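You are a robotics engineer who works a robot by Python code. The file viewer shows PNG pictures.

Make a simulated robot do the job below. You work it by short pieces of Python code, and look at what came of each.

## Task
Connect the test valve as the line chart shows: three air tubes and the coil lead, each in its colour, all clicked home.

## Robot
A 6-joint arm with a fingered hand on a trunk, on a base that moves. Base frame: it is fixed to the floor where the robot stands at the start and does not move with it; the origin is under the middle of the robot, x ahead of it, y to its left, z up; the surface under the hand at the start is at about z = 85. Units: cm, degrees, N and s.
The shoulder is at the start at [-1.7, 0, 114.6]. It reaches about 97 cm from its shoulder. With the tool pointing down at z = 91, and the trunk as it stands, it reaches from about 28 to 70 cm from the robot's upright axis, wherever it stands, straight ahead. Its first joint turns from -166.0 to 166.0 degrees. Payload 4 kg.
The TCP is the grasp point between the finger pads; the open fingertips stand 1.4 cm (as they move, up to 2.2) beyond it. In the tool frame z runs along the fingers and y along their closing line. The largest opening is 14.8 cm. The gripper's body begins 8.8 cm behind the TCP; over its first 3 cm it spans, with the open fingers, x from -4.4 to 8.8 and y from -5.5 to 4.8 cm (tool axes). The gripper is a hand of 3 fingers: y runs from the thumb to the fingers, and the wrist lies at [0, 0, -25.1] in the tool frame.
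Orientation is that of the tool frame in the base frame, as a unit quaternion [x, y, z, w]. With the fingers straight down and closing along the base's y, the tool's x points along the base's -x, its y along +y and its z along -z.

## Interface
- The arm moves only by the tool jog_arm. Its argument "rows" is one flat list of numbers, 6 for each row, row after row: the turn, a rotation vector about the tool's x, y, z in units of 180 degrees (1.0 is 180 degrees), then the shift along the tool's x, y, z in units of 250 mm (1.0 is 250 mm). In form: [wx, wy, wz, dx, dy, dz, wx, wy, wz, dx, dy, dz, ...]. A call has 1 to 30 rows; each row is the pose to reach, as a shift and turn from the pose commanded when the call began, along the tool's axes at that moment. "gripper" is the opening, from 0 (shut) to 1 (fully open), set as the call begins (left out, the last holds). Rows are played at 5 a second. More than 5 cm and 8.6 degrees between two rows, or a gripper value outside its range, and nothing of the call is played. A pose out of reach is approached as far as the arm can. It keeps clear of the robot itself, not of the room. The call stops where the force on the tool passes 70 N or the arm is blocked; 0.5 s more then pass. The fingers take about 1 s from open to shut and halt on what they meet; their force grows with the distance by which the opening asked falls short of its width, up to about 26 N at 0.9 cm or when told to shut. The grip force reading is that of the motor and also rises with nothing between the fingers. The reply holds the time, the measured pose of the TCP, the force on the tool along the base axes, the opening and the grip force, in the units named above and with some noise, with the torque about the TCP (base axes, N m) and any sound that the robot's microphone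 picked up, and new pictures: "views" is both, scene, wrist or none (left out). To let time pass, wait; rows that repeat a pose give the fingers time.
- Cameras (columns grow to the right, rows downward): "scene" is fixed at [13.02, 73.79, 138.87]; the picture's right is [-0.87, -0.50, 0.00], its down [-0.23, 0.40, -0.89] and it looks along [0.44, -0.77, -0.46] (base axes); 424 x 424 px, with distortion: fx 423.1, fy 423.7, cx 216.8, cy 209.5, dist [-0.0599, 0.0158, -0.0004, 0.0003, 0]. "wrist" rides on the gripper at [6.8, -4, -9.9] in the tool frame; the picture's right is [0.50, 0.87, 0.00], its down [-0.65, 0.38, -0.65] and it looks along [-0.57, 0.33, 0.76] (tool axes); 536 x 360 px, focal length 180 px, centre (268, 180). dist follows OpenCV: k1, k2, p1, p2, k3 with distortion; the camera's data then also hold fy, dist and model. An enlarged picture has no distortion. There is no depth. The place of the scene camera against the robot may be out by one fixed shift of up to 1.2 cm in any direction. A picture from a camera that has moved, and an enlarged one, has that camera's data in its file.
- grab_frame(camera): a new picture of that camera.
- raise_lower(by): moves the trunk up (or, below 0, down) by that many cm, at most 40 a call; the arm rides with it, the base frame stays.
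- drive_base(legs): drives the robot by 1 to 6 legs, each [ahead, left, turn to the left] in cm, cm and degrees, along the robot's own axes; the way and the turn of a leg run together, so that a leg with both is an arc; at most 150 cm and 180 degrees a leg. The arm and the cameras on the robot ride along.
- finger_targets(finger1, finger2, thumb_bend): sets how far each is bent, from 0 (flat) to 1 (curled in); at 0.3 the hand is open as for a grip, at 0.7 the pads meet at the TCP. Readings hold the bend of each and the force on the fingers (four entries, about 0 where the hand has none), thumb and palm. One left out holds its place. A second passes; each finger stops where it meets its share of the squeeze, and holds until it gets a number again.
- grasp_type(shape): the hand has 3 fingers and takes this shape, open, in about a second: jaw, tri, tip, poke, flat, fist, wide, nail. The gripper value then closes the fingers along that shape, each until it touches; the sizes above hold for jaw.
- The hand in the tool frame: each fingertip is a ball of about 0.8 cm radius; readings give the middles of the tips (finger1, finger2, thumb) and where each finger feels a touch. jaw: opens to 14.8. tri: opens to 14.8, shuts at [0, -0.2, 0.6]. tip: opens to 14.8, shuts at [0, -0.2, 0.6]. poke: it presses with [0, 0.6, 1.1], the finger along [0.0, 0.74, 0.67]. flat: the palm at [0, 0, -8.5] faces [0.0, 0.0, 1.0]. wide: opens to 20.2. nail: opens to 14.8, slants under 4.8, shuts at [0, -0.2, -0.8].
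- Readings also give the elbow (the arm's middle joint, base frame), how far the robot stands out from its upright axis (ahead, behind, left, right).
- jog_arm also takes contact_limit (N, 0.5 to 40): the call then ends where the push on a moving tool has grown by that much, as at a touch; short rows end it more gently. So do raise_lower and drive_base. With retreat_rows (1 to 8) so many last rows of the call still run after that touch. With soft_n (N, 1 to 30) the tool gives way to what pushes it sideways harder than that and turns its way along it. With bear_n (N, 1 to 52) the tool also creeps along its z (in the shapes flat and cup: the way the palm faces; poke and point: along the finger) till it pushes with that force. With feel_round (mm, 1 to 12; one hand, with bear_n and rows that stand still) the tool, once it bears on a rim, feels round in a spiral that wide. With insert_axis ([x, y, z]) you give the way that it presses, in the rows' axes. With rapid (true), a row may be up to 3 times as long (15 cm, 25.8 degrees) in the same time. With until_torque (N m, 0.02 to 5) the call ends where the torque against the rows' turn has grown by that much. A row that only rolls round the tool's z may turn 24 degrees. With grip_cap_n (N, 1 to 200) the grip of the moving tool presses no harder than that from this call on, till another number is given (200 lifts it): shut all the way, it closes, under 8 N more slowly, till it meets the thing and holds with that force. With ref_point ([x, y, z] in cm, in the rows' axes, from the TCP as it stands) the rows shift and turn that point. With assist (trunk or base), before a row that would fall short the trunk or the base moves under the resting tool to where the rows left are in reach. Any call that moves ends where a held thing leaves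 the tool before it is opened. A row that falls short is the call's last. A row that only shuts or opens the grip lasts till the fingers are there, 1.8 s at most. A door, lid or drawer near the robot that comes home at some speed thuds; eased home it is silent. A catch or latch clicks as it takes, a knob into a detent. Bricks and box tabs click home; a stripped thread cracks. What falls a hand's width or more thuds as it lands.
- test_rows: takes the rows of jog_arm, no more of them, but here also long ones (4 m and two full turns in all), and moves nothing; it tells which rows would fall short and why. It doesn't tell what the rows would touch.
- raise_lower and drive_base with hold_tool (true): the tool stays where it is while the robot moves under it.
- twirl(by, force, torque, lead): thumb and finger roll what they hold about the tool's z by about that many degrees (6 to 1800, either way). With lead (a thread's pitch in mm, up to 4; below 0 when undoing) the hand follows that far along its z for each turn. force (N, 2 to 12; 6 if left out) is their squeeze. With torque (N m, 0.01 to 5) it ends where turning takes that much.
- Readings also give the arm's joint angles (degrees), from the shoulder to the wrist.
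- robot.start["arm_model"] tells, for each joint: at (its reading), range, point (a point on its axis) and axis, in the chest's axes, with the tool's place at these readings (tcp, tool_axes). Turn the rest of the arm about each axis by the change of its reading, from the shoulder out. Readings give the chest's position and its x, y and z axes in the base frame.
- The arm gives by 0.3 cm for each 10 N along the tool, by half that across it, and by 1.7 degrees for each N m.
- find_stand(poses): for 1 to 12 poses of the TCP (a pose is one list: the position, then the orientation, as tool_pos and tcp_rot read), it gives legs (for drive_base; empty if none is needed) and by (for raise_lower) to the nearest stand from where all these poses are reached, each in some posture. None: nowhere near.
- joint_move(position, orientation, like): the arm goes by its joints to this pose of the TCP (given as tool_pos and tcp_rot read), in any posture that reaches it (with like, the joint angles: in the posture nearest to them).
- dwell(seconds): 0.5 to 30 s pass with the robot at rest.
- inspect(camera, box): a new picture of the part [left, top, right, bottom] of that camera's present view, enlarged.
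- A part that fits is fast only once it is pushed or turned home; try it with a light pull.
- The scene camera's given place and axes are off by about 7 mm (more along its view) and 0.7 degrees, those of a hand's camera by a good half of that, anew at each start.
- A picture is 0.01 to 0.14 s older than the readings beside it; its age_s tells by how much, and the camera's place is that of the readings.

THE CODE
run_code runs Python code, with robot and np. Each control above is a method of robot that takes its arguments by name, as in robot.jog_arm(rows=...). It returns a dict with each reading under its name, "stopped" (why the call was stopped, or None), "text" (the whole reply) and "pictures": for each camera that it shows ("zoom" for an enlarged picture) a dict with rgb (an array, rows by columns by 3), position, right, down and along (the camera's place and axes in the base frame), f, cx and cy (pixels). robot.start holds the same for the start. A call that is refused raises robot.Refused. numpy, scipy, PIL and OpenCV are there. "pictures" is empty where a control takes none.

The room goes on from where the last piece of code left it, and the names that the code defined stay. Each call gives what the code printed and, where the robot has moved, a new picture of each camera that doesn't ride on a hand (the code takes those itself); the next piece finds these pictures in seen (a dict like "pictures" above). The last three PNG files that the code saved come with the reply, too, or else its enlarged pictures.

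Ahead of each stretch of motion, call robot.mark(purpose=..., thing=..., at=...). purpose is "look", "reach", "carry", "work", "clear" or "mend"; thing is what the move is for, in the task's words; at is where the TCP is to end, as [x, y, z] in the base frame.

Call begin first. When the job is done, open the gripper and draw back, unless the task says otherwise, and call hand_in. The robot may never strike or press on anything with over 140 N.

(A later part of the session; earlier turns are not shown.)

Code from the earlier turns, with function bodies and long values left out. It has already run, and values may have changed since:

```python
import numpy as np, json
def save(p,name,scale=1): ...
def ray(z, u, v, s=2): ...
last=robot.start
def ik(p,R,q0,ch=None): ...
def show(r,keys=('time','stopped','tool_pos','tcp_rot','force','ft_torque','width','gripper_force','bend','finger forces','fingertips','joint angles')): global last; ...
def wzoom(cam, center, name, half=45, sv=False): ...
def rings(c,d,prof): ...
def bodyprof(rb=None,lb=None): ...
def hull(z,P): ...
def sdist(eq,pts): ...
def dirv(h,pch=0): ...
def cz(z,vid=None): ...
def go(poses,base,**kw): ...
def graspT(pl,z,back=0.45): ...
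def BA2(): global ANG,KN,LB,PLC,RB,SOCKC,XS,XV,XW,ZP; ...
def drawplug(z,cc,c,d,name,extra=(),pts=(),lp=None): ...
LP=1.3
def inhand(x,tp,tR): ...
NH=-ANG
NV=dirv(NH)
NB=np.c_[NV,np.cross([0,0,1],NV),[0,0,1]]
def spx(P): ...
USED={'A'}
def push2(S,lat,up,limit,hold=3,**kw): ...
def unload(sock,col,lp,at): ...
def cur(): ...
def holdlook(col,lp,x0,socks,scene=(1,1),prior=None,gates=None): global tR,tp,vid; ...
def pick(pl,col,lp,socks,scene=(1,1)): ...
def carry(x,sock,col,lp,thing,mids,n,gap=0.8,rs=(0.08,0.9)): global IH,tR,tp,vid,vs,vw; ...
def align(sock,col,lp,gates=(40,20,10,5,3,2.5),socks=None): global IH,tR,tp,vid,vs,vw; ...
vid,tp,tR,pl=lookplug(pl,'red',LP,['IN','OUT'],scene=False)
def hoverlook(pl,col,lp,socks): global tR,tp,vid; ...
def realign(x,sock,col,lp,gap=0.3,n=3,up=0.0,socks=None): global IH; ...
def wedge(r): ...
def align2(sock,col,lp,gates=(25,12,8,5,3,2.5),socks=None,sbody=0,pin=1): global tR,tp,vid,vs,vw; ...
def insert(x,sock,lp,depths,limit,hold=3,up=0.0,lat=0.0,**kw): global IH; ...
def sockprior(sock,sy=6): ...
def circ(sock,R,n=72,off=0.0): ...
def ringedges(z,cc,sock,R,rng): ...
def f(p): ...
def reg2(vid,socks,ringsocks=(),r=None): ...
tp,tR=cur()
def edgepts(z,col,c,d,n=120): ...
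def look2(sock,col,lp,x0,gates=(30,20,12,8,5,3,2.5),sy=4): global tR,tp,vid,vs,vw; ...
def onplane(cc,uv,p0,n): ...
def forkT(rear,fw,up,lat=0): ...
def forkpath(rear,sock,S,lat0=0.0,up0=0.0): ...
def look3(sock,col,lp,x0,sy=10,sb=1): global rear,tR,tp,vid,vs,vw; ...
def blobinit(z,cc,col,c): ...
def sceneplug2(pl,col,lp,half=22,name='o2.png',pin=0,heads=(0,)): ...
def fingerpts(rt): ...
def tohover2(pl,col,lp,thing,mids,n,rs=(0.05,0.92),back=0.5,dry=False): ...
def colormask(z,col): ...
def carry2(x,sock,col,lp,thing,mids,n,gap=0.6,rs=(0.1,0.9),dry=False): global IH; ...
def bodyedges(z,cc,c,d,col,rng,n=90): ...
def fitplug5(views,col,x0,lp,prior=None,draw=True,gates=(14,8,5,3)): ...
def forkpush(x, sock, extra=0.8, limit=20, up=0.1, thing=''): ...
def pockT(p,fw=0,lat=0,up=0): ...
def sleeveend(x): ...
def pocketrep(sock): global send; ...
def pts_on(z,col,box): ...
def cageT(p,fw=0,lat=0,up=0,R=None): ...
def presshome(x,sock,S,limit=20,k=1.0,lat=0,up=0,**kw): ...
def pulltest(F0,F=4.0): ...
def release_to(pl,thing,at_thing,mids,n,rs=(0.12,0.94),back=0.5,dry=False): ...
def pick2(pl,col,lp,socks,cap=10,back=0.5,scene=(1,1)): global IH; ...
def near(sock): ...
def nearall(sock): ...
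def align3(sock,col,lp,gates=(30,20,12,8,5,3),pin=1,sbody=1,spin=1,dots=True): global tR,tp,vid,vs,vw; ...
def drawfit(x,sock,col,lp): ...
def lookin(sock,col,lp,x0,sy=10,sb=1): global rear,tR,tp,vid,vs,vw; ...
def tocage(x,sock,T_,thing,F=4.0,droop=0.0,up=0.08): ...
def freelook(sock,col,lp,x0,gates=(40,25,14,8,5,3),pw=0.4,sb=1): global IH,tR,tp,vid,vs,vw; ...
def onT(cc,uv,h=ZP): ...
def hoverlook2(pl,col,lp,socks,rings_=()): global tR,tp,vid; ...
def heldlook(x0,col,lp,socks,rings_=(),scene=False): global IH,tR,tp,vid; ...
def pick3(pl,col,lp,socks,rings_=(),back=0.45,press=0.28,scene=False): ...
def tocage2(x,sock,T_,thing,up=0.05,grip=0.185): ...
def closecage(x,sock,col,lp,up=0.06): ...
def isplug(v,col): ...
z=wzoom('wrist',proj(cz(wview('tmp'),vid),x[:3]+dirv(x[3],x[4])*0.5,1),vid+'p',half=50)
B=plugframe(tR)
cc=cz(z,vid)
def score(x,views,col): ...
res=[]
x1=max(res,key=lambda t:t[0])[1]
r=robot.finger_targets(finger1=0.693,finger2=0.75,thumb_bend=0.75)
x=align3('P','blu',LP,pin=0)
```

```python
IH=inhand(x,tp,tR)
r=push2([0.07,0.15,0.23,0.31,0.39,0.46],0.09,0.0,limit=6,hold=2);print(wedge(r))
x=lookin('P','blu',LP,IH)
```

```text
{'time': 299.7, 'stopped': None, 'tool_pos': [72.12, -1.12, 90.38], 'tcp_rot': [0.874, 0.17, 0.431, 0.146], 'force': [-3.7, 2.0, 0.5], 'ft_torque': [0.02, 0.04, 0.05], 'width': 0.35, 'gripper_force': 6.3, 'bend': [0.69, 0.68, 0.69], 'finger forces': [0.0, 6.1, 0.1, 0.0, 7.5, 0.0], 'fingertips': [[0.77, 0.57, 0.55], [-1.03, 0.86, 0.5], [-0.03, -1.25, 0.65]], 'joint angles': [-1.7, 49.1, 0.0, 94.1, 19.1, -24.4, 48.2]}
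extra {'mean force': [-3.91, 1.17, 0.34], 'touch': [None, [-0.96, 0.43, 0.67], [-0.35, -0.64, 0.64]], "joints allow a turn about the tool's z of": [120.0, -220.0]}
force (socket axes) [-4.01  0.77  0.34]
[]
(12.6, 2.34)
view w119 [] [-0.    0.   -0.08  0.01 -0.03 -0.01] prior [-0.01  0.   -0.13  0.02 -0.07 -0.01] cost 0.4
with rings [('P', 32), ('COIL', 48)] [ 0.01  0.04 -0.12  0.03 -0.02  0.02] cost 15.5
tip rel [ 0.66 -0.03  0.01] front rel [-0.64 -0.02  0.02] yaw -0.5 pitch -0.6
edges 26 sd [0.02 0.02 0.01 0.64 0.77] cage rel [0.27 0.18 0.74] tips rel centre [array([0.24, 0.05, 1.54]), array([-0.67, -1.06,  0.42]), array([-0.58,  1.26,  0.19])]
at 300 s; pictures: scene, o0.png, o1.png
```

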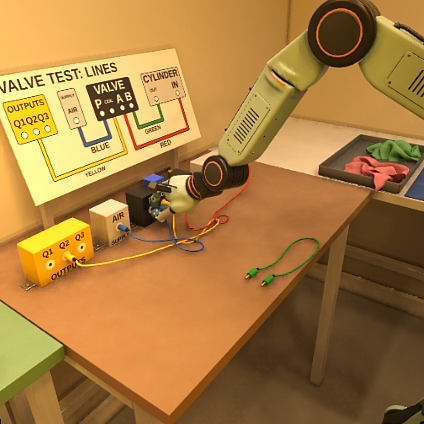

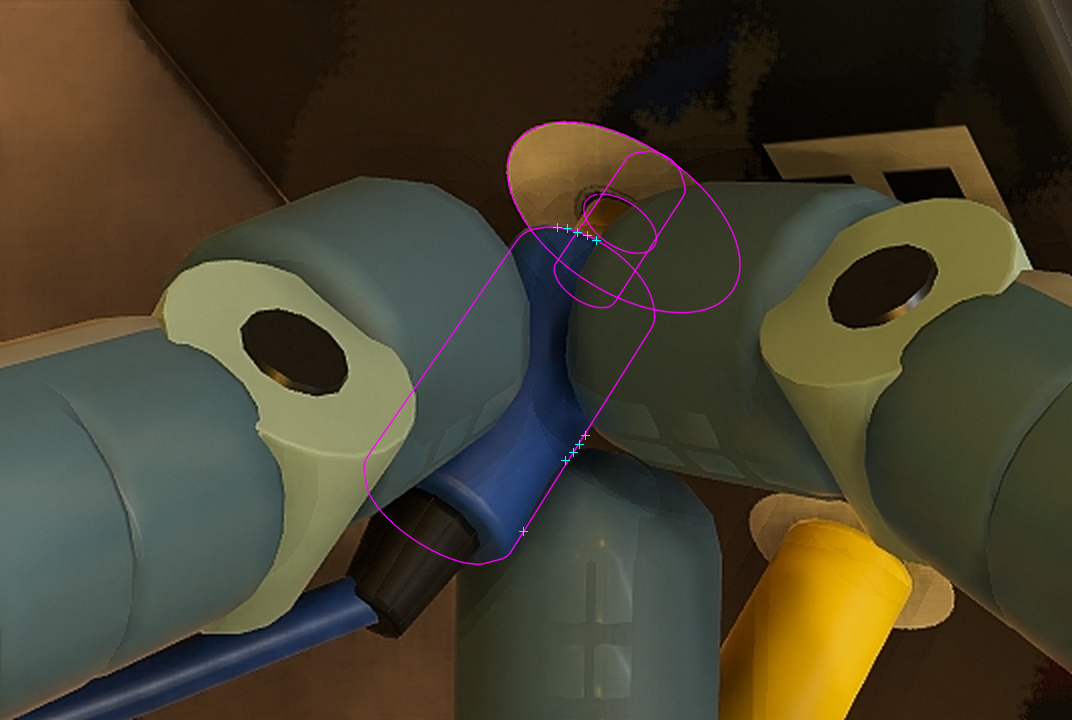

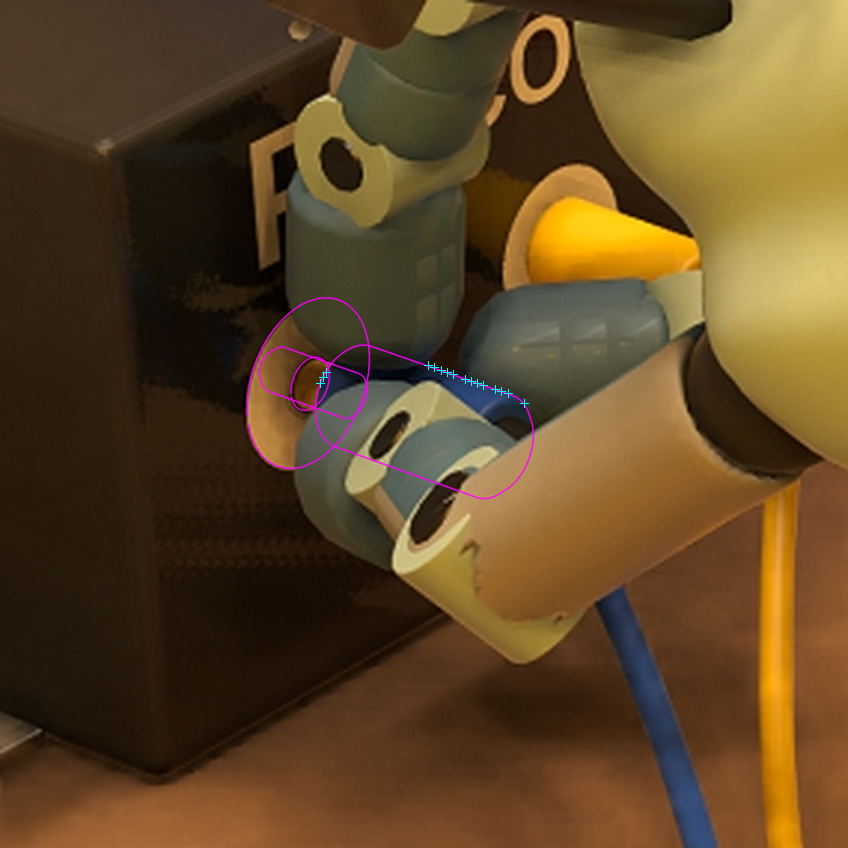

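```python
robot.mark(purpose='reach',thing='blue tube plug in P, firm grip for pressing home',at=[float(v) for v in tp-NV*0.2])
r=go([(tp-NV*0.2,tR)],(tp,tR))
r=robot.finger_targets(finger2=0.62,thumb_bend=0.615);show(r)
x=lookin('P','blu',LP,x)
```

```text
{'time': 300.2, 'stopped': None, 'tool_pos': [72.11, -1.06, 90.32], 'tcp_rot': [0.874, 0.17, 0.432, 0.146], 'force': [-0.2, 0.7, -0.2], 'ft_torque': [0.04, -0.01, 0.07], 'width': 0.35, 'gripper_force': 5.9, 'bend': [0.69, 0.68, 0.69], 'finger forces': [0.0, 5.7, 0.1, 0.0, 7.3, 0.1], 'fingertips': [[0.77, 0.57, 0.55], [-1.03, 0.86, 0.5], [-0.03, -1.25, 0.65]], 'joint angles': [-1.7, 49.1, 0.0, 94.4, 18.8, -24.7, 48.5]}
extra {'touch': [None, [-0.85, 0.35, 0.58], [-0.24, -0.7, 0.73]], "joints allow a turn about the tool's z of": [120.0, -220.0]}
{'time': 301.1, 'stopped': None, 'tool_pos': [72.12, -1.09, 90.31], 'tcp_rot': [0.874, 0.17, 0.432, 0.147], 'force': [1.4, -0.6, 2.5], 'ft_torque': [0.01, -0.01, 0.04], 'width': 1.64, 'gripper_force': 0.1, 'bend': [0.69, 0.63, 0.61], 'finger forces': [0.1, 0.1, 0.0, 0.0, 0.0, 0.0], 'fingertips': [[0.77, 0.57, 0.55], [-1.86, 1.18, 0.59], [0.02, -2.44, 0.57]], 'joint angles': [-1.7, 49.1, 0.0, 94.3, 18.8, -24.7, 48.4]}
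extra {'mean force': [0.41, 0.3, 0.31]}
view w120 [] [ 0.1   0.13 -0.03 -0.02 -0.01 -0.01] prior [ 0.16  0.2  -0.05 -0.05 -0.02 -0.03] cost 1.3
with rings [('P', 32), ('COIL', 35)] [ 0.12  0.17 -0.04  0.01  0.01  0.02] cost 11.7
tip rel [ 0.66 -0.    0.04] front rel [-0.64 -0.02 -0.04] yaw 0.7 pitch 3.7
edges 38 sd [0.01 0.01 0.01 0.69 0.75] cage rel [0.22 0.17 0.86] tips rel centre [array([0.18, 0.03, 1.62]), array([-1.  , -1.77, -0.01]), array([-0.98,  2.31, -0.13])]
at 301 s; pictures: scene, o0.png, o1.png
```

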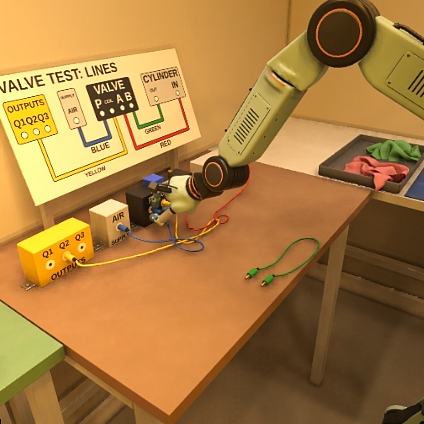

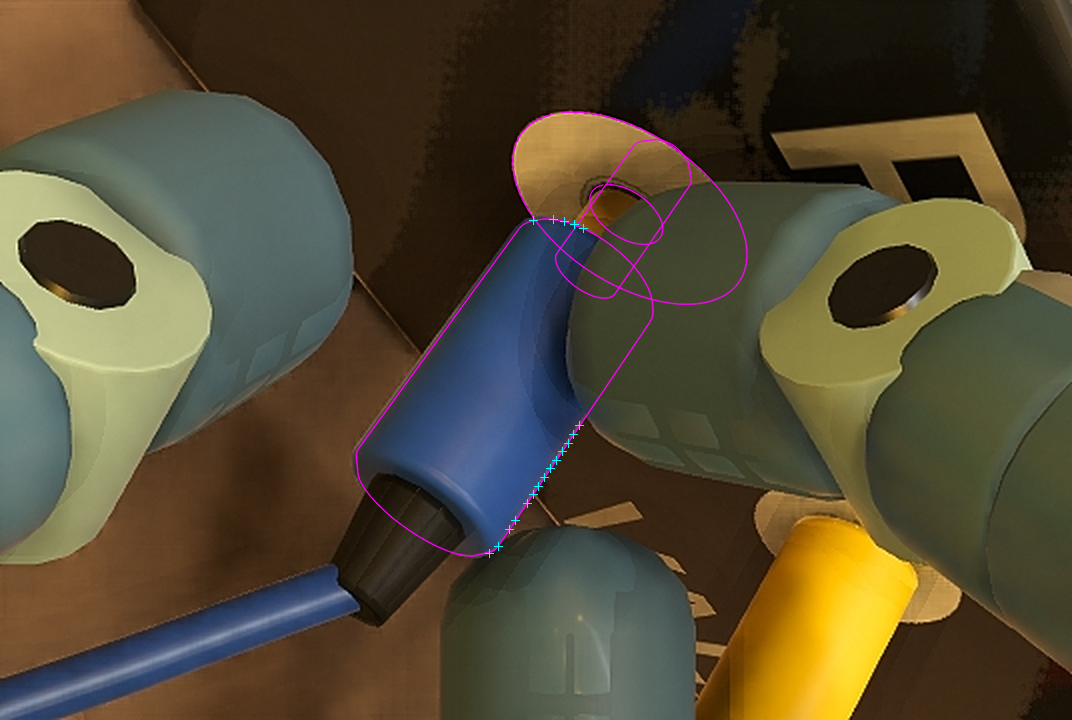

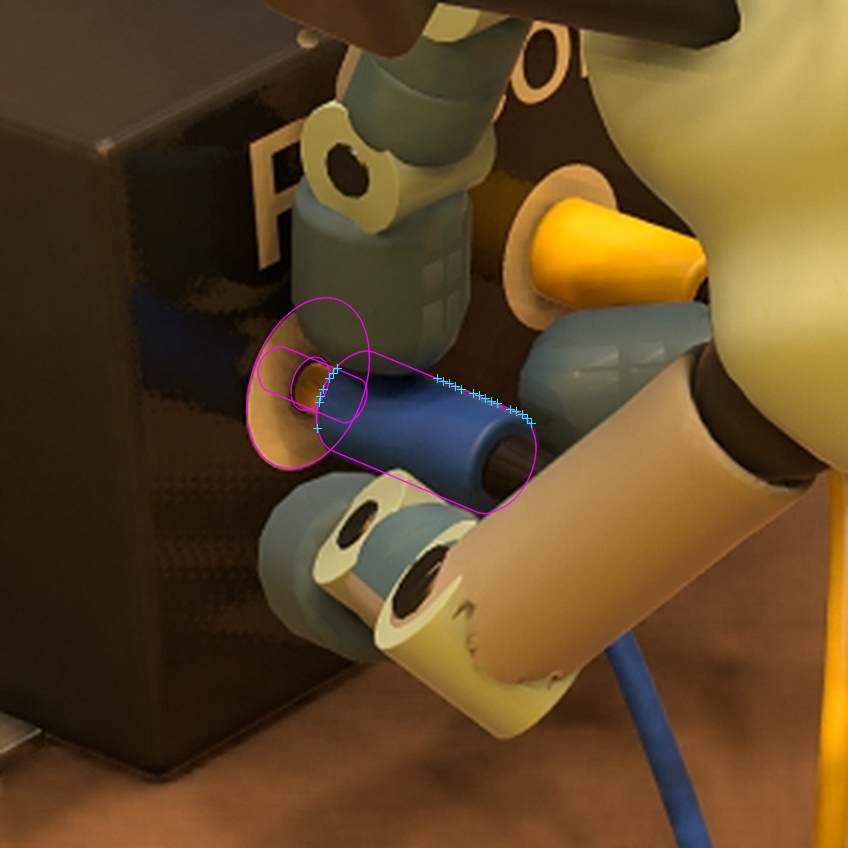

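```python
r=tocage2(x,'P',77,'blue tube plug in P, firm grip for pressing home',grip=0.175)
x=lookin('P','blu',LP,x)
```

```text
cage from [0.22 0.17 0.86]
joints min [ -2.  49.   0.  95.   8. -60.  49.   0.] max [ -1.  59.   0.  99.  18. -26.  57.   0.] step [0. 3. 0. 1. 3. 8. 3. 0.]
every row is in reach
fingertips at the last pose, as now bent (base frame): [[72.5, -1.3, 90.0], [71.8, -3.2, 88.2], [72.2, 0.9, 87.9]]
{'time': 302.0, 'stopped': None, 'tool_pos': [71.72, -1.27, 90.4], 'tcp_rot': [0.862, 0.172, 0.451, 0.153], 'force': [1.5, 1.2, 0.7], 'ft_torque': [0.01, -0.04, 0.01], 'width': 1.66, 'gripper_force': 0.1, 'bend': [0.69, 0.63, 0.61], 'finger forces': [0.0, 0.1, 0.0, 0.0, 0.0, 0.0], 'fingertips': [[0.77, 0.57, 0.55], [-1.88, 1.12, 0.57], [0.02, -2.44, 0.57]], 'joint angles': [-1.7, 49.2, 0.0, 96.2, 15.9, -29.1, 50.8]}
extra {"joints allow a turn about the tool's z of": [120.0, -220.0]}
{'time': 303.4, 'stopped': None, 'tool_pos': [71.57, -1.14, 89.22], 'tcp_rot': [0.766, 0.165, 0.59, 0.192], 'force': [-0.6, -0.7, 1.9], 'ft_torque': [-0.06, 0.05, 0.01], 'width': 2.45, 'gripper_force': 0.1, 'bend': [0.63, 0.64, 0.63], 'finger forces': [0.0, 0.0, 0.0, 0.0, 0.0, 0.0], 'fingertips': [[1.76, 1.03, 0.61], [-1.68, 1.02, 0.57], [0.0, -2.07, 0.62]], 'joint angles': [-1.6, 58.9, 0.0, 98.2, 8.5, -60.3, 57.1]}
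extra {"joints allow a turn about the tool's z of": [110.0, -230.0]}
view w121 [] [ 0.02  0.07 -0.08  0.01  0.01  0.08] prior [ 0.03  0.11 -0.13  0.03  0.03  0.2 ] cost 1.4
with rings [('P', 41), ('COIL', 52)] [ 0.07  0.04 -0.03  0.07  0.    0.09] cost 7.5
tip rel [0.68 0.04 0.05] front rel [-0.62 -0.   -0.04] yaw 1.6 pitch 3.7
edges 64 sd [0.03 0.03 0.02 0.78 0.65] cage rel [-0.16  0.07  0.06] tips rel centre [array([-0.23,  0.05,  2.01]), array([-0.96, -1.67, -0.88]), array([-0.92,  1.85, -0.99])]
at 303 s; pictures: scene, o0.png, o1.png
```

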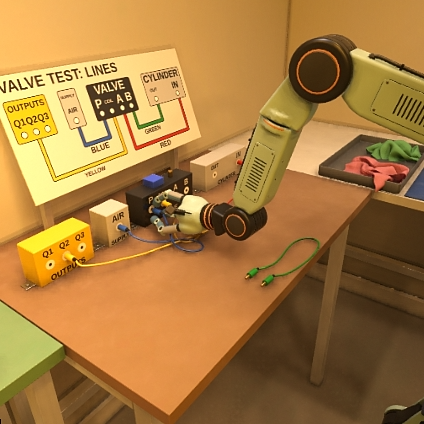

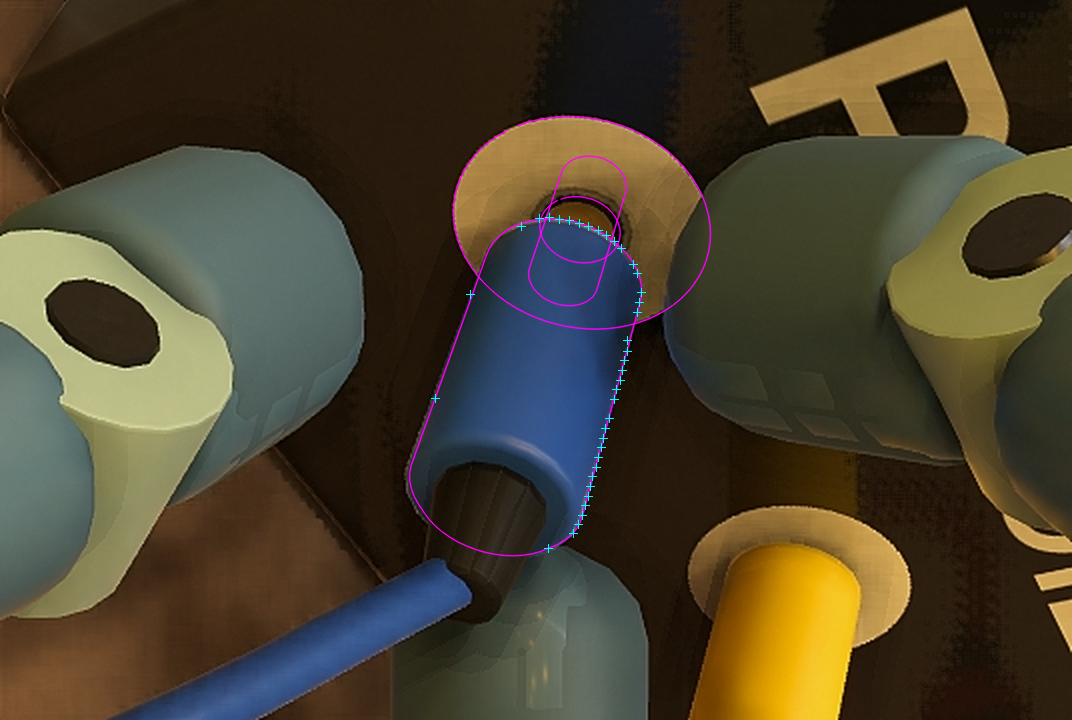

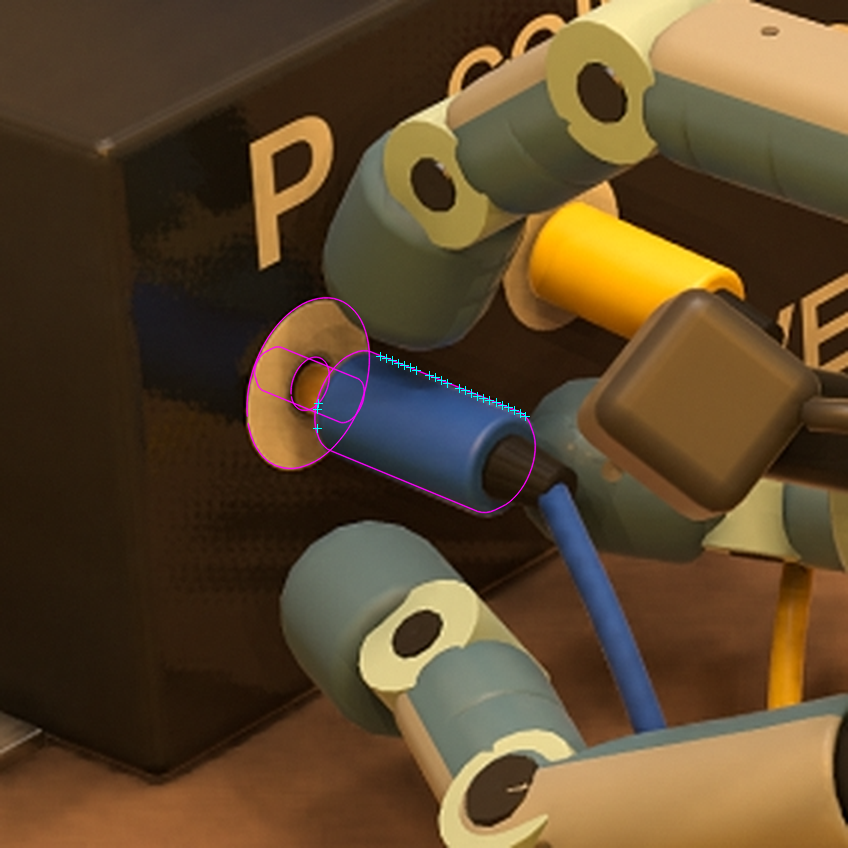

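```python
x=closecage(x,'P','blu',LP)
```

```text
{'time': 304.3, 'stopped': None, 'tool_pos': [71.74, -1.28, 89.26], 'tcp_rot': [0.767, 0.163, 0.59, 0.193], 'force': [-1.7, 0.4, 0.3], 'ft_torque': [0.03, 0.03, 0.01], 'width': 0.37, 'gripper_force': 7.8, 'bend': [0.67, 0.67, 0.69], 'finger forces': [2.9, 2.2, 0.0, 0.0, 2.9, 0.0], 'fingertips': [[1.16, 0.65, 0.63], [-1.14, 0.63, 0.68], [-0.04, -1.22, 0.68]], 'joint angles': [-1.4, 59.0, 0.0, 98.0, 8.4, -60.1, 57.3]}
extra {'touch': [[0.66, 0.44, 0.88], [-0.6, 0.29, 0.64], [-0.07, -0.6, 0.67]], "joints allow a turn about the tool's z of": [110.0, -230.0]}
force [-1.73  0.22  0.3 ]
view w122 [] [-0.01  0.   -0.1  -0.02  0.04 -0.07] prior [-0.01  0.   -0.16 -0.04  0.1  -0.18] cost 1.4
with rings [('P', 35), ('COIL', 45)] [-0.04 -0.01 -0.1   0.01  0.05 -0.07] cost 10.6
tip rel [0.57 0.05 0.04] front rel [-0.72  0.01  0.01] yaw 1.9 pitch 1.5
edges 29 sd [0.02 0.03 0.02 0.85 0.75] cage rel [ 0.04 -0.03 -0.05] tips rel centre [array([-0.18, -0.03,  1.22]), array([-0.59, -1.17, -0.74]), array([-0.58,  0.99, -0.71])]
at 304 s; pictures: scene, o0.png, o1.png
```

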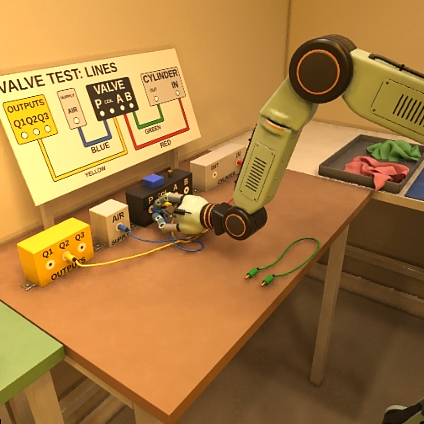

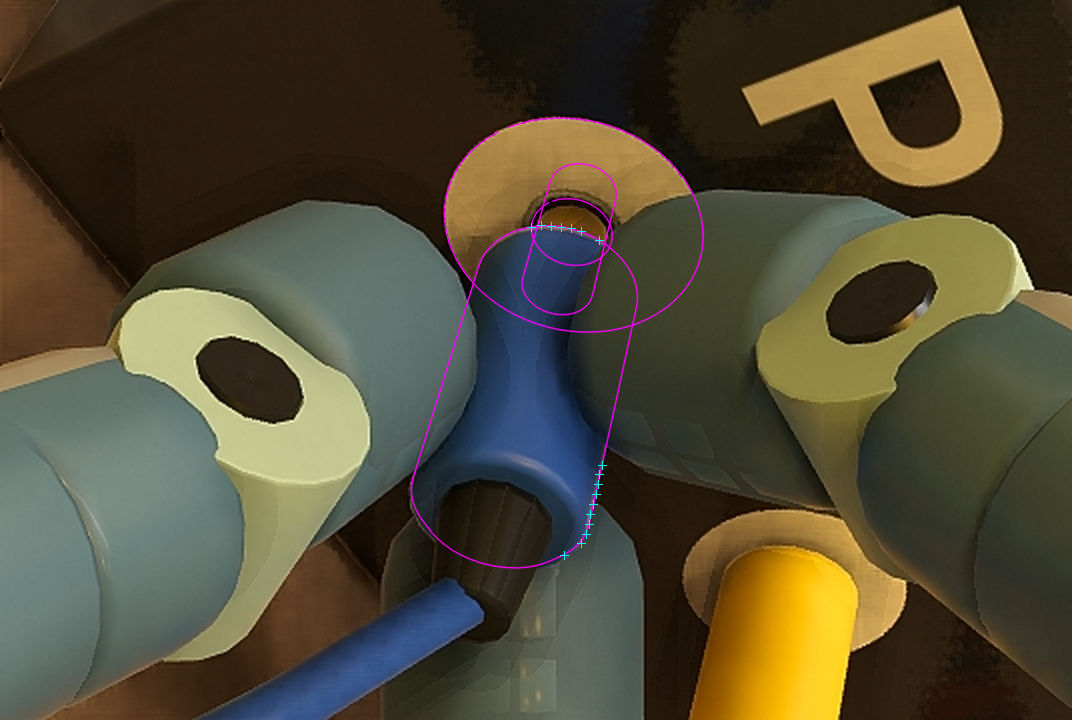

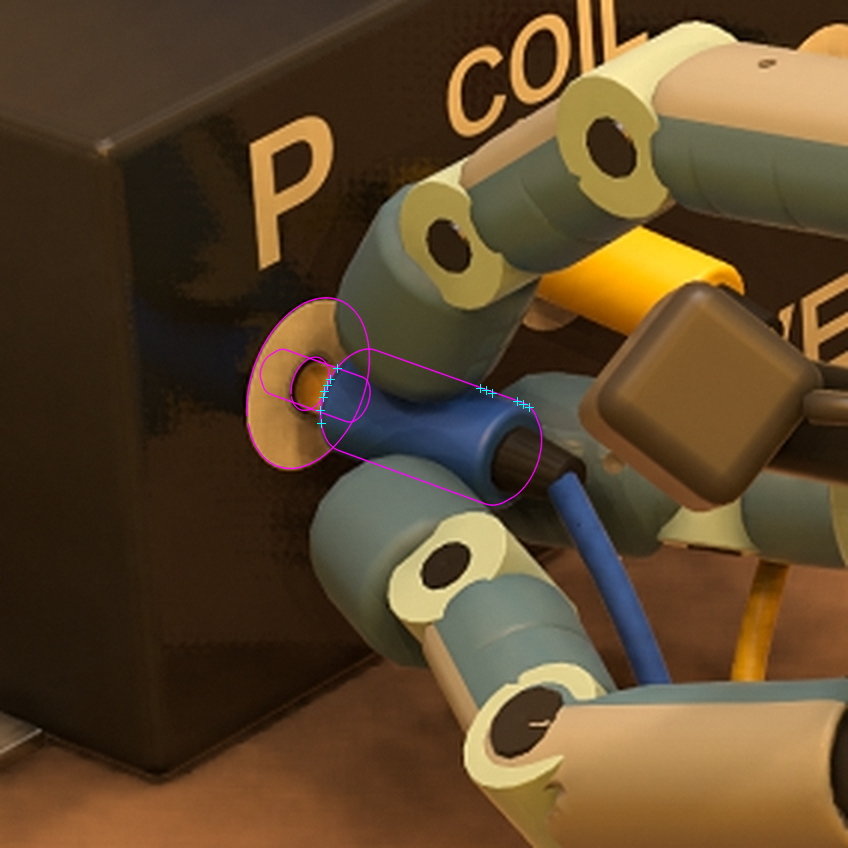

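```python
robot.mark(purpose='work',thing='blue tube plug into P, press home',at=[float(v) for v in tp+NV*0.72])
r=presshome(x,'P',[0.02,0.07,0.16,0.32,0.52,0.72,0.92,1.1,1.26,1.39,1.48],limit=22,k=0.8,up=0.03,grip_cap_n=200)
F=-(NB.T@np.array(r.get('mean force',r['force'])))[0]
x=lookin('P','blu',LP,np.r_[x[:3]+NV*0.7,NH,0])
```

```text
{'time': 307.0, 'stopped': None, 'tool_pos': [72.64, -1.13, 89.37], 'tcp_rot': [0.774, 0.158, 0.581, 0.196], 'force': [-14.3, 4.5, 2.3], 'ft_torque': [-0.02, -0.06, 0.0], 'width': 0.44, 'gripper_force': 26.0, 'bend': [0.68, 0.68, 0.69], 'finger forces': [28.9, 26.6, 0.1, 0.0, 29.9, 0.1], 'fingertips': [[0.95, 0.65, 0.65], [-1.13, 0.56, 0.68], [0.01, -1.01, 0.6]], 'joint angles': [-1.9, 58.9, 0.0, 95.7, 10.5, -56.7, 56.1]}
extra {'mean force': [-14.56, 3.66, 3.15], 'touch': [[0.48, 0.39, 0.74], [-0.75, 0.4, 0.42], [-0.07, -0.59, 0.6]], "joints allow a turn about the tool's z of": [110.0, -220.0], 'heard': 'snap'}
force [-14.86   2.16   3.15] heard snap
view w123 [] [ 0.04  0.03 -0.09 -0.01 -0.01 -0.02] prior [ 0.06  0.05 -0.14 -0.03 -0.03 -0.05] cost 0.6
with rings [('P', 16), ('COIL', 50)] [ 0.07 -0.05 -0.1   0.04 -0.01 -0.03] cost 5.1
tip rel [1.34 0.04 0.02] front rel [ 0.04 -0.    0.01] yaw 1.9 pitch 0.5
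edges 27 sd [0.02 0.03 0.02 0.64 0.6 ] cage rel [0.2  0.14 0.01] tips rel centre [array([-0.02,  0.03,  1.1 ]), array([-0.47, -0.92, -0.69]), array([-0.45,  1.01, -0.48])]
at 307 s; pictures: scene, o0.png, o1.png
```

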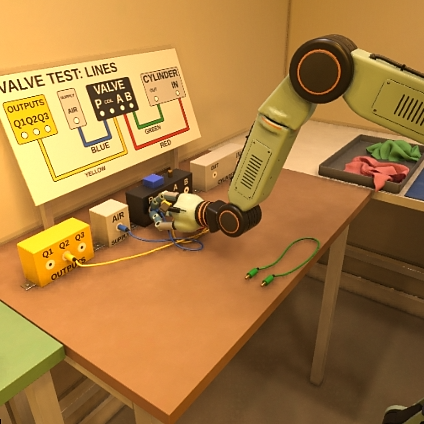

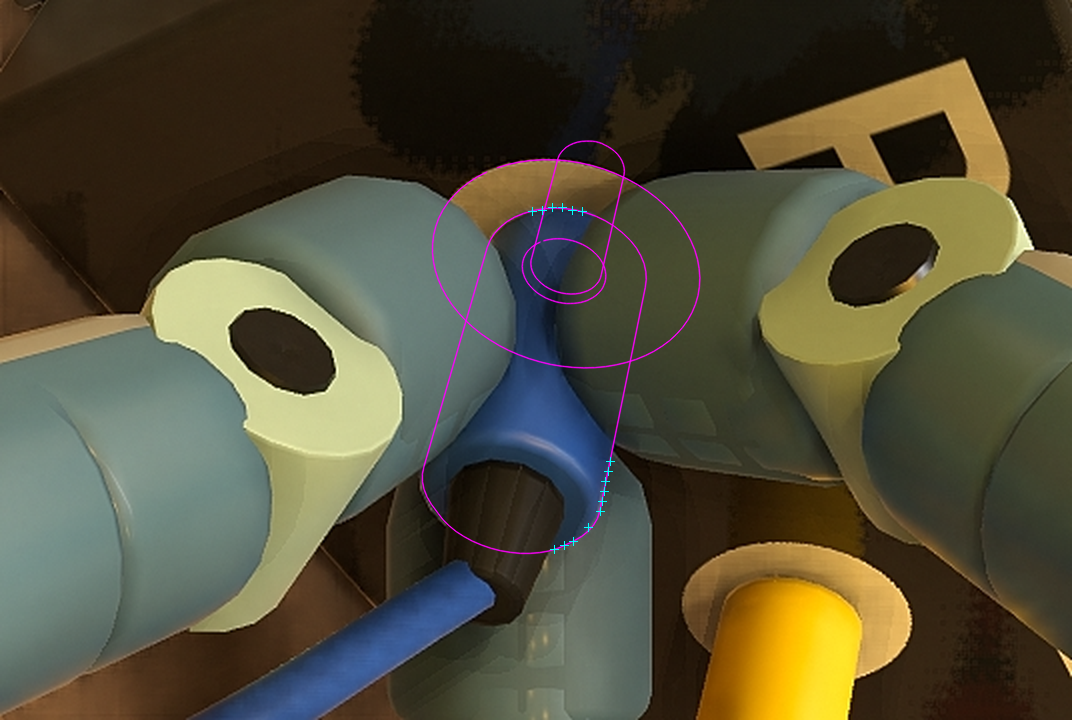

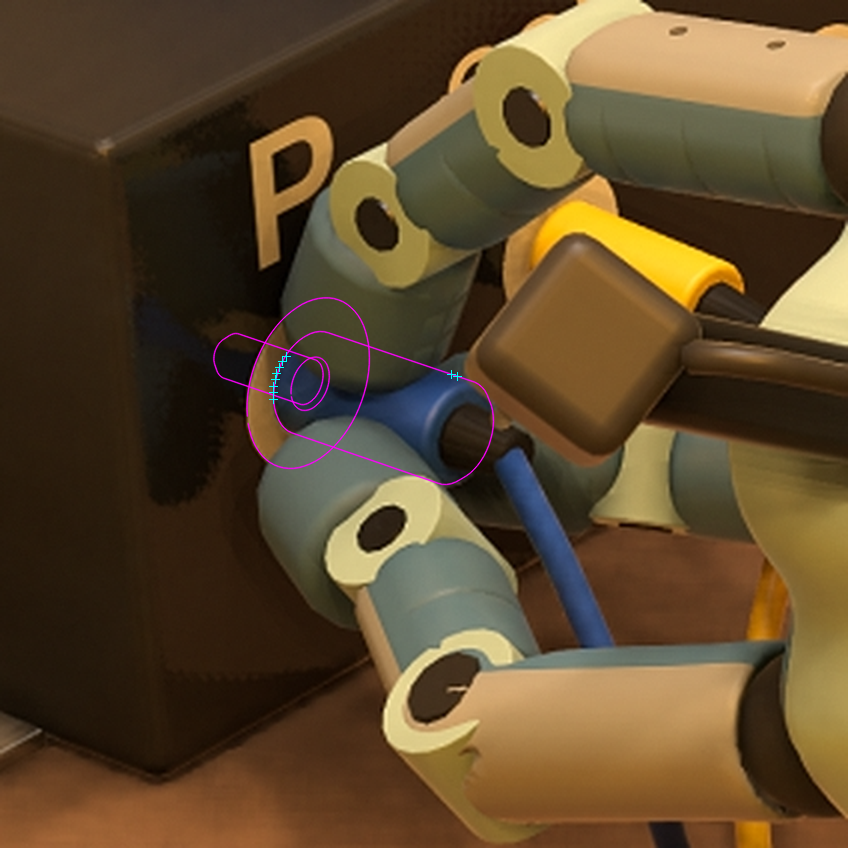

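```python
robot.mark(purpose='work',thing='blue tube plug in P, light pull to check',at=[float(v) for v in tp-NV*0.2])
r=pulltest(F,4.0)
x=lookin('P','blu',LP,x)
def sceneplug3(pl,col,lp,name='o2.png',half=20,heads=(0,),recentre=True):
    c=np.r_[pl[:2],ZP]
    if recentre:
        zs=wzoom('scene',spx(c),'t',half=half*1.5);c=blobinit(zs,cz(zs),col,c)
    zs=wzoom('scene',spx(c),'t',half=half);cc=cz(zs);res=[]
    for h in heads:
      for df in (-0.4,0,0.4):
        x,sd=fitplug5([(zs,cc,1,1)],col,np.r_[c+dirv(pl[2]+h)*df,pl[2]+h,0],lp,prior=lambda x:np.array([(x[2]-ZP)/0.01,x[4]/0.1]),draw=False,gates=(30,16,8,5,3))
        res.append((score(x,[(zs,cc,1,1)],col),x))
    n,x=max(res,key=lambda t:t[0]);drawplug(zs,cc,x[:3],dirv(x[3],x[4]),name,lp=lp);print(col,n,x);return np.array([x[0],x[1],x[3]])
g1=sceneplug3(np.array(PLC['g1']),'grn',LP,recentre=False)
```

```text
{'time': 308.3, 'stopped': None, 'tool_pos': [72.55, -1.17, 89.35], 'tcp_rot': [0.773, 0.159, 0.582, 0.195], 'force': [5.1, 2.9, 2.8], 'ft_torque': [0.01, -0.06, 0.05], 'width': 0.43, 'gripper_force': 26.3, 'bend': [0.68, 0.68, 0.69], 'finger forces': [27.1, 25.3, 0.1, 0.0, 27.8, 0.0], 'fingertips': [[0.95, 0.65, 0.65], [-0.97, 0.6, 0.57], [0.01, -1.01, 0.6]], 'joint angles': [-1.9, 58.8, 0.0, 96.4, 10.4, -57.5, 56.3]}
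extra {'mean force': [3.76, 1.51, 2.82], 'touch': [[0.5, 0.44, 0.59], [-0.57, 0.42, 0.54], [0.0, -0.6, 0.59]], "joints allow a turn about the tool's z of": [110.0, -220.0]}
force [3.59 1.88 2.82] heard None
view w124 [] [ 0.1  -0.   -0.16  0.02 -0.01  0.05] prior [ 0.16 -0.   -0.25  0.05 -0.02  0.11] cost 1.9
with rings [('P', 18), ('COIL', 50)] [ 0.13 -0.07 -0.18  0.1  -0.01  0.01] cost 7.8
tip rel [1.36 0.03 0.01] front rel [ 0.06 -0.03 -0.  ] yaw 2.5 pitch 0.4
edges 23 sd [0.03 0.03 0.02 0.65 0.69] cage rel [0.07 0.17 0.01] tips rel centre [array([-0.15,  0.05,  1.11]), array([-0.66, -0.86, -0.5 ]), array([-0.58,  1.03, -0.47])]
grn 42 [42.93  6.18 85.72 79.47 -0.04]
at 308 s; pictures: scene, o0.png, o1.png, o2.png
```

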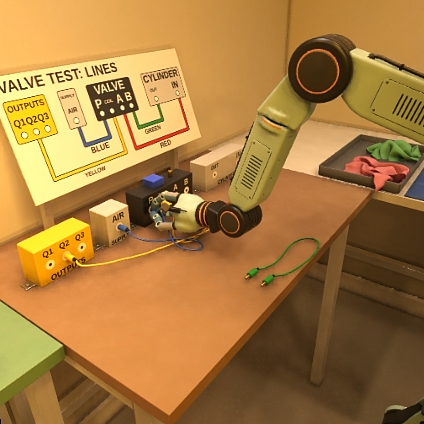

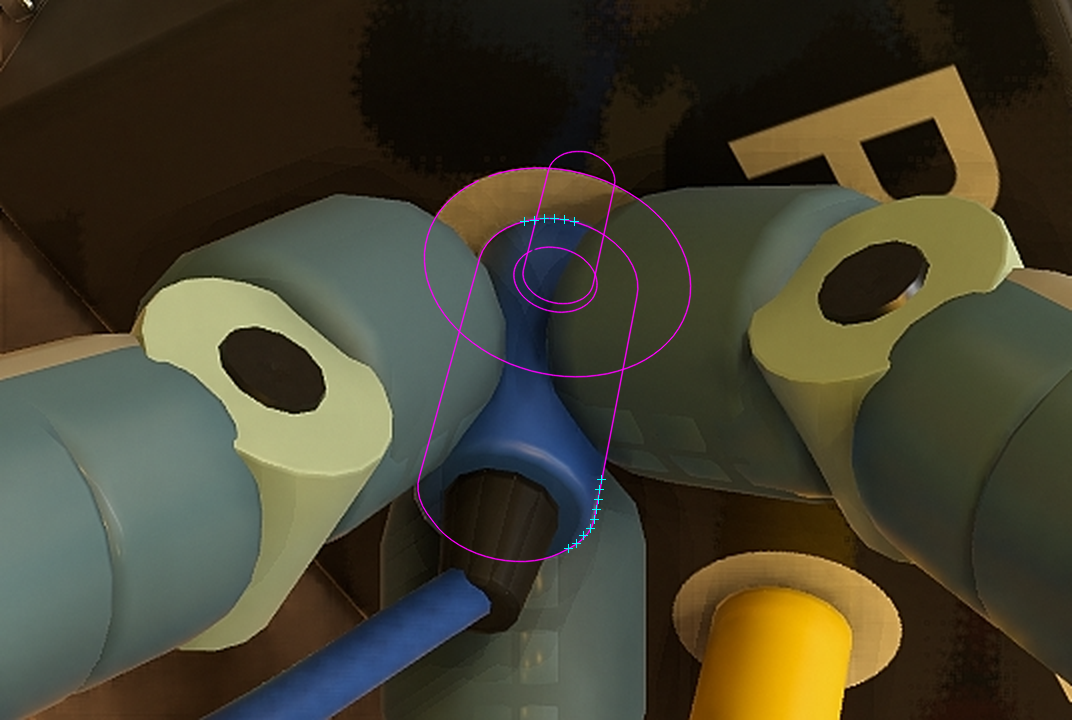

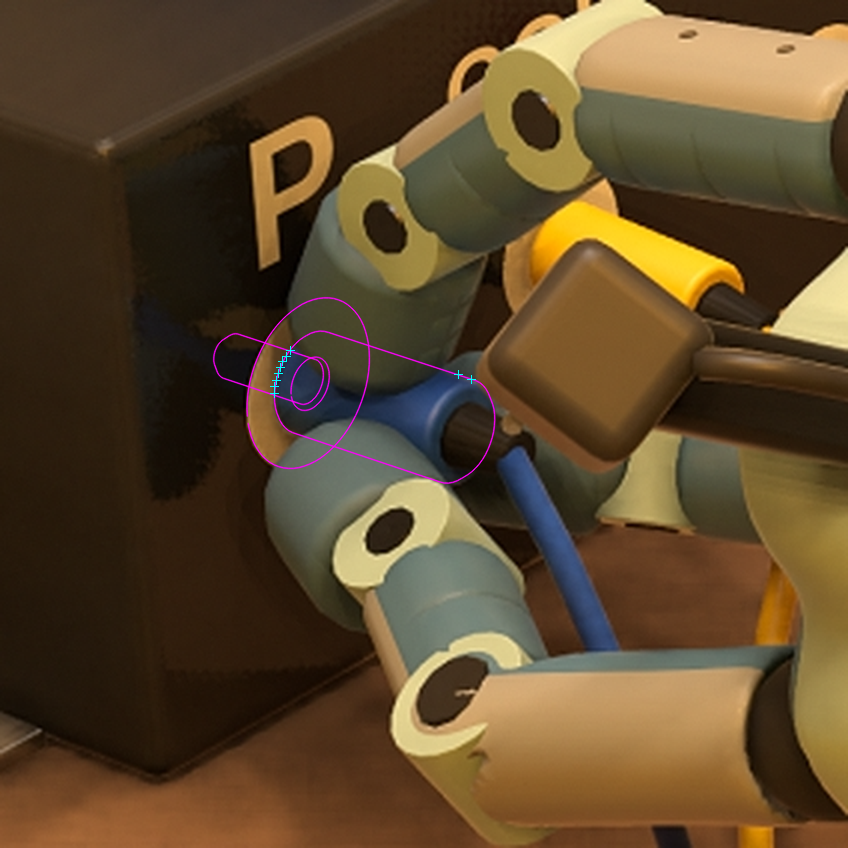

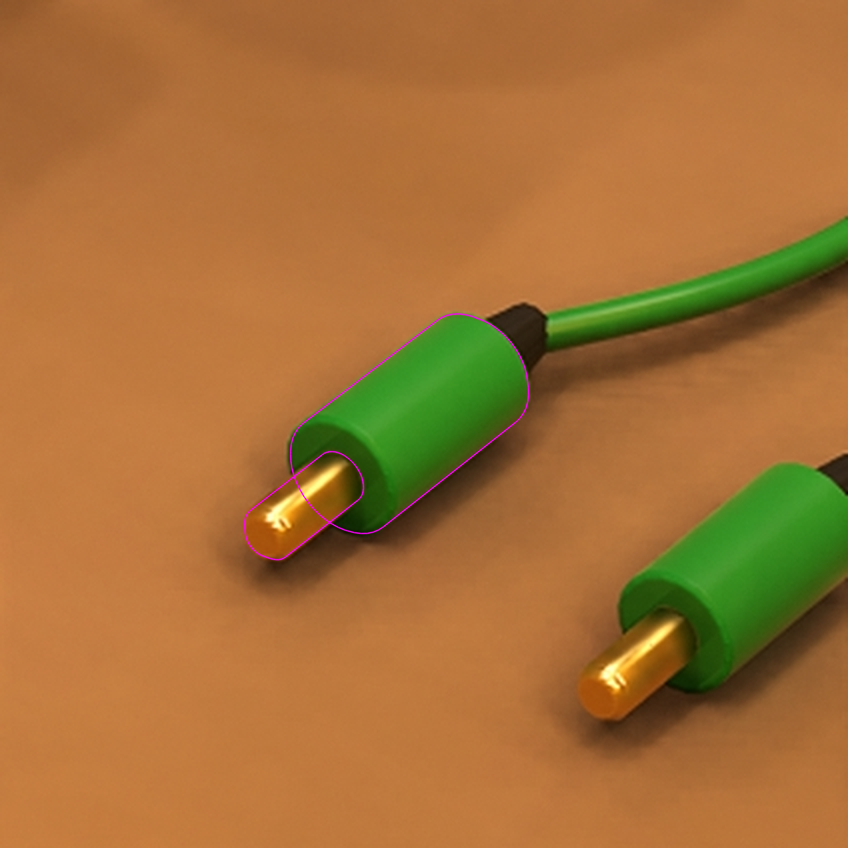

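```python
g2=sceneplug3(np.array(PLC['g2']),'grn',LP,recentre=False,name='o1.png')
zs=wzoom('scene',(285,260),'t',half=50);save(zs,'o0.png',2);cc=cz(zs)
m=colormask(zs,'grn');print(m.shape,m.dtype,m.max())
for pos in ((39,6.8),(43,6),(46,2)):
    q=np.array(last['joint angles'])
    for h in range(0,181,10):
        T=graspT(np.r_[pos,h],ZP+0.3);q,e=ik(T[0],T[1],q)
        if h in (80,120,140,160): print(pos,h,q.round(0),round(e,3))
print([j['range'] for j in robot.start['arm_model']['joints']] if 'joints' in robot.start['arm_model'] else robot.start['arm_model'])
```

```text
grn 34 [39.04  6.89 85.72 79.5  -0.06]
(848, 848) uint8 1
(39, 6.8) 80 [  20.   45.    0.  122. -104.  -59.   68.] 0.0
(39, 6.8) 120 [  12.   53.    0.   95. -140.  -75.   79.] 0.0
(39, 6.8) 140 [   7.   57.    0.   84. -153.  -84.   77.] 0.0
(39, 6.8) 160 [   0.   61.    0.   74. -164.  -92.   72.] 0.0
(43, 6) 80 [  19.   47.    0.  114. -107.  -60.   74.] 0.0
(43, 6) 120 [  12.   57.    0.   85. -141.  -80.   83.] 0.0
(43, 6) 140 [   7.   62.    0.   72. -153.  -91.   80.] 0.0
(43, 6) 160 [   1.   66.    0.   61. -164. -100.   74.] 0.0
(46, 2) 80 [  23.   50.    0.  105. -113.  -63.   80.] 0.0
(46, 2) 120 [  15.   61.    0.   75. -144.  -86.   85.] 0.0
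(46, 2) 140 [  10.   67.    0.   60. -155.  -98.   81.] 0.0
(46, 2) 160 [   4.   72.    0.   47. -166. -108.   73.] 0.0
{'at': [46.03, 5.87, 0.0, 107.9, 5.08, 61.99, -138.27], 'range': [[-164.0, 164.0], [-84.0, 118.0], [0.0, 0.0], [2.0, 147.0], [-164.0, 164.0], [-115.0, 115.0], [-172.0, 172.0]], 'point': [[3.0, 0.0, -16.75], [3.0, 0.0, 0.0], [3.8, -0.83, 11.17], [8.28, -5.48, 36.86], [16.37, -13.86, 35.88], [31.31, -29.34, 26.41], [32.07, -29.34, 19.45]], 'axis': [[0.0, 0.0, -1.0], [0.7197, 0.6942, 0.0], [0.0, 0.0, 0.0], [0.7197, 0.6942, 0.0], [0.6354, -0.6587, -0.403], [0.7417, 0.6658, 0.0811], [0.1086, 0.0, -0.9941]], 'slides': [False, False, False, False, False, False, False], 'tcp': [34.03, -29.34, 1.49], 'tool_axes': [[-0.9941, -0.0002, -0.1086], [-0.0002, 1.0, 0.0], [0.1086, 0.0, -0.9941]]}
at 308 s; pictures: o1.png, o0.png
```

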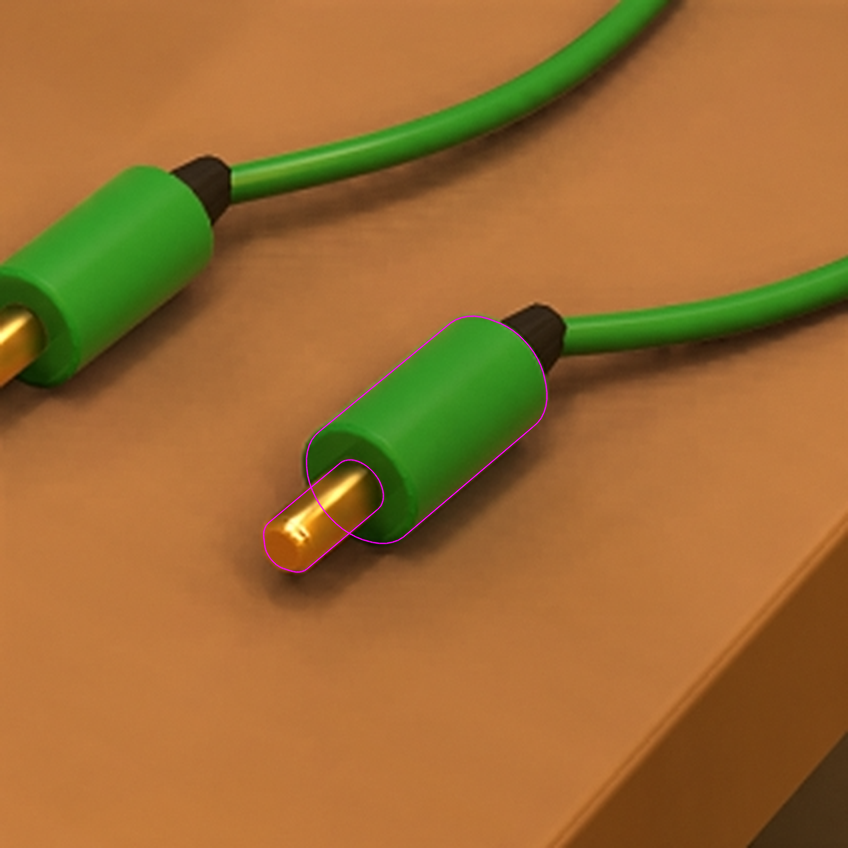

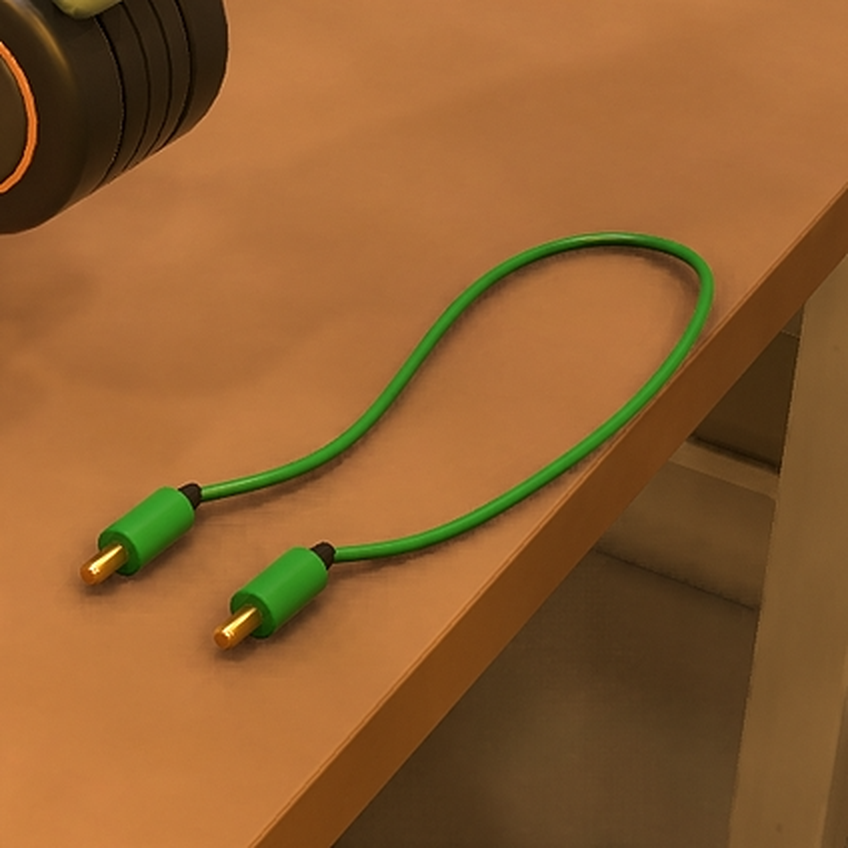

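```python
pts=[(202,492),(250,483),(300,467),(345,440),(390,393),(430,340),(480,285),(540,251),(610,239),(665,246),(700,268),(706,300),(690,340),(650,390),(600,437),(540,480),(470,521),(400,546),(337,554)]
Pn=[]
for u,v in pts:
    o,d=ray(cc,u,v);Pn.append(o+d*(85.35-o[2])/d[2])
Pn=np.array(Pn);print(Pn[:,:2].round(1).tolist(),np.linalg.norm(np.diff(Pn,axis=0),axis=1).sum())
for s in ('B','OUT'):
    e=SOCKC[s]-NV*3.2
    print(s,[np.linalg.norm(e-p).round(1) for p in (Pn[0],Pn[-1])])
```

```text
[[42.6, 3.5], [41.7, 2.6], [40.9, 1.3], [40.3, -0.4], [40.1, -3.1], [40.1, -6.0], [39.9, -9.4], [39.1, -11.9], [37.6, -13.6], [36.1, -14.0], [34.8, -13.3], [34.2, -11.7], [34.0, -9.5], [34.1, -6.6], [34.6, -3.8], [35.3, -1.2], [36.2, 1.4], [37.4, 3.2], [38.6, 4.3]] 40.41259762751927
B [np.float64(33.5), np.float64(37.2)]
OUT [np.float64(41.6), np.float64(44.8)]
at 308 s; pictures: none, as the robot has not moved
```

```python
pl=g1
release_to(pl,'green tube, first plug','blue tube plug in P',[(-7,0.5,6),(0,-3,9)],21,rs=(0.02,0.96),back=0.5,dry=True)
```

```text
joints min [  -2.   38.    0.   96. -108.  -61.   56.    0.] max [ 22.  59.   0. 121.  10. -57.  78.   0.] step [ 3.  2.  0.  3. 11.  1.  3.  0.]
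every row is in reach
fingertips at the last pose, as now bent (base frame): [[43.0, 6.8, 89.4], [43.7, 5.7, 88.1], [41.9, 6.1, 88.1]]
path [[70.0, -1.0, 91.0], [67.0, -0.0, 92.0], [62.0, 0.0, 94.0], [54.0, 2.0, 95.0], [47.0, 3.0, 94.0], [44.0, 5.0, 92.0], [43.0, 5.0, 89.0]] max step 2.641039901999778
at 308 s; pictures: scene
```

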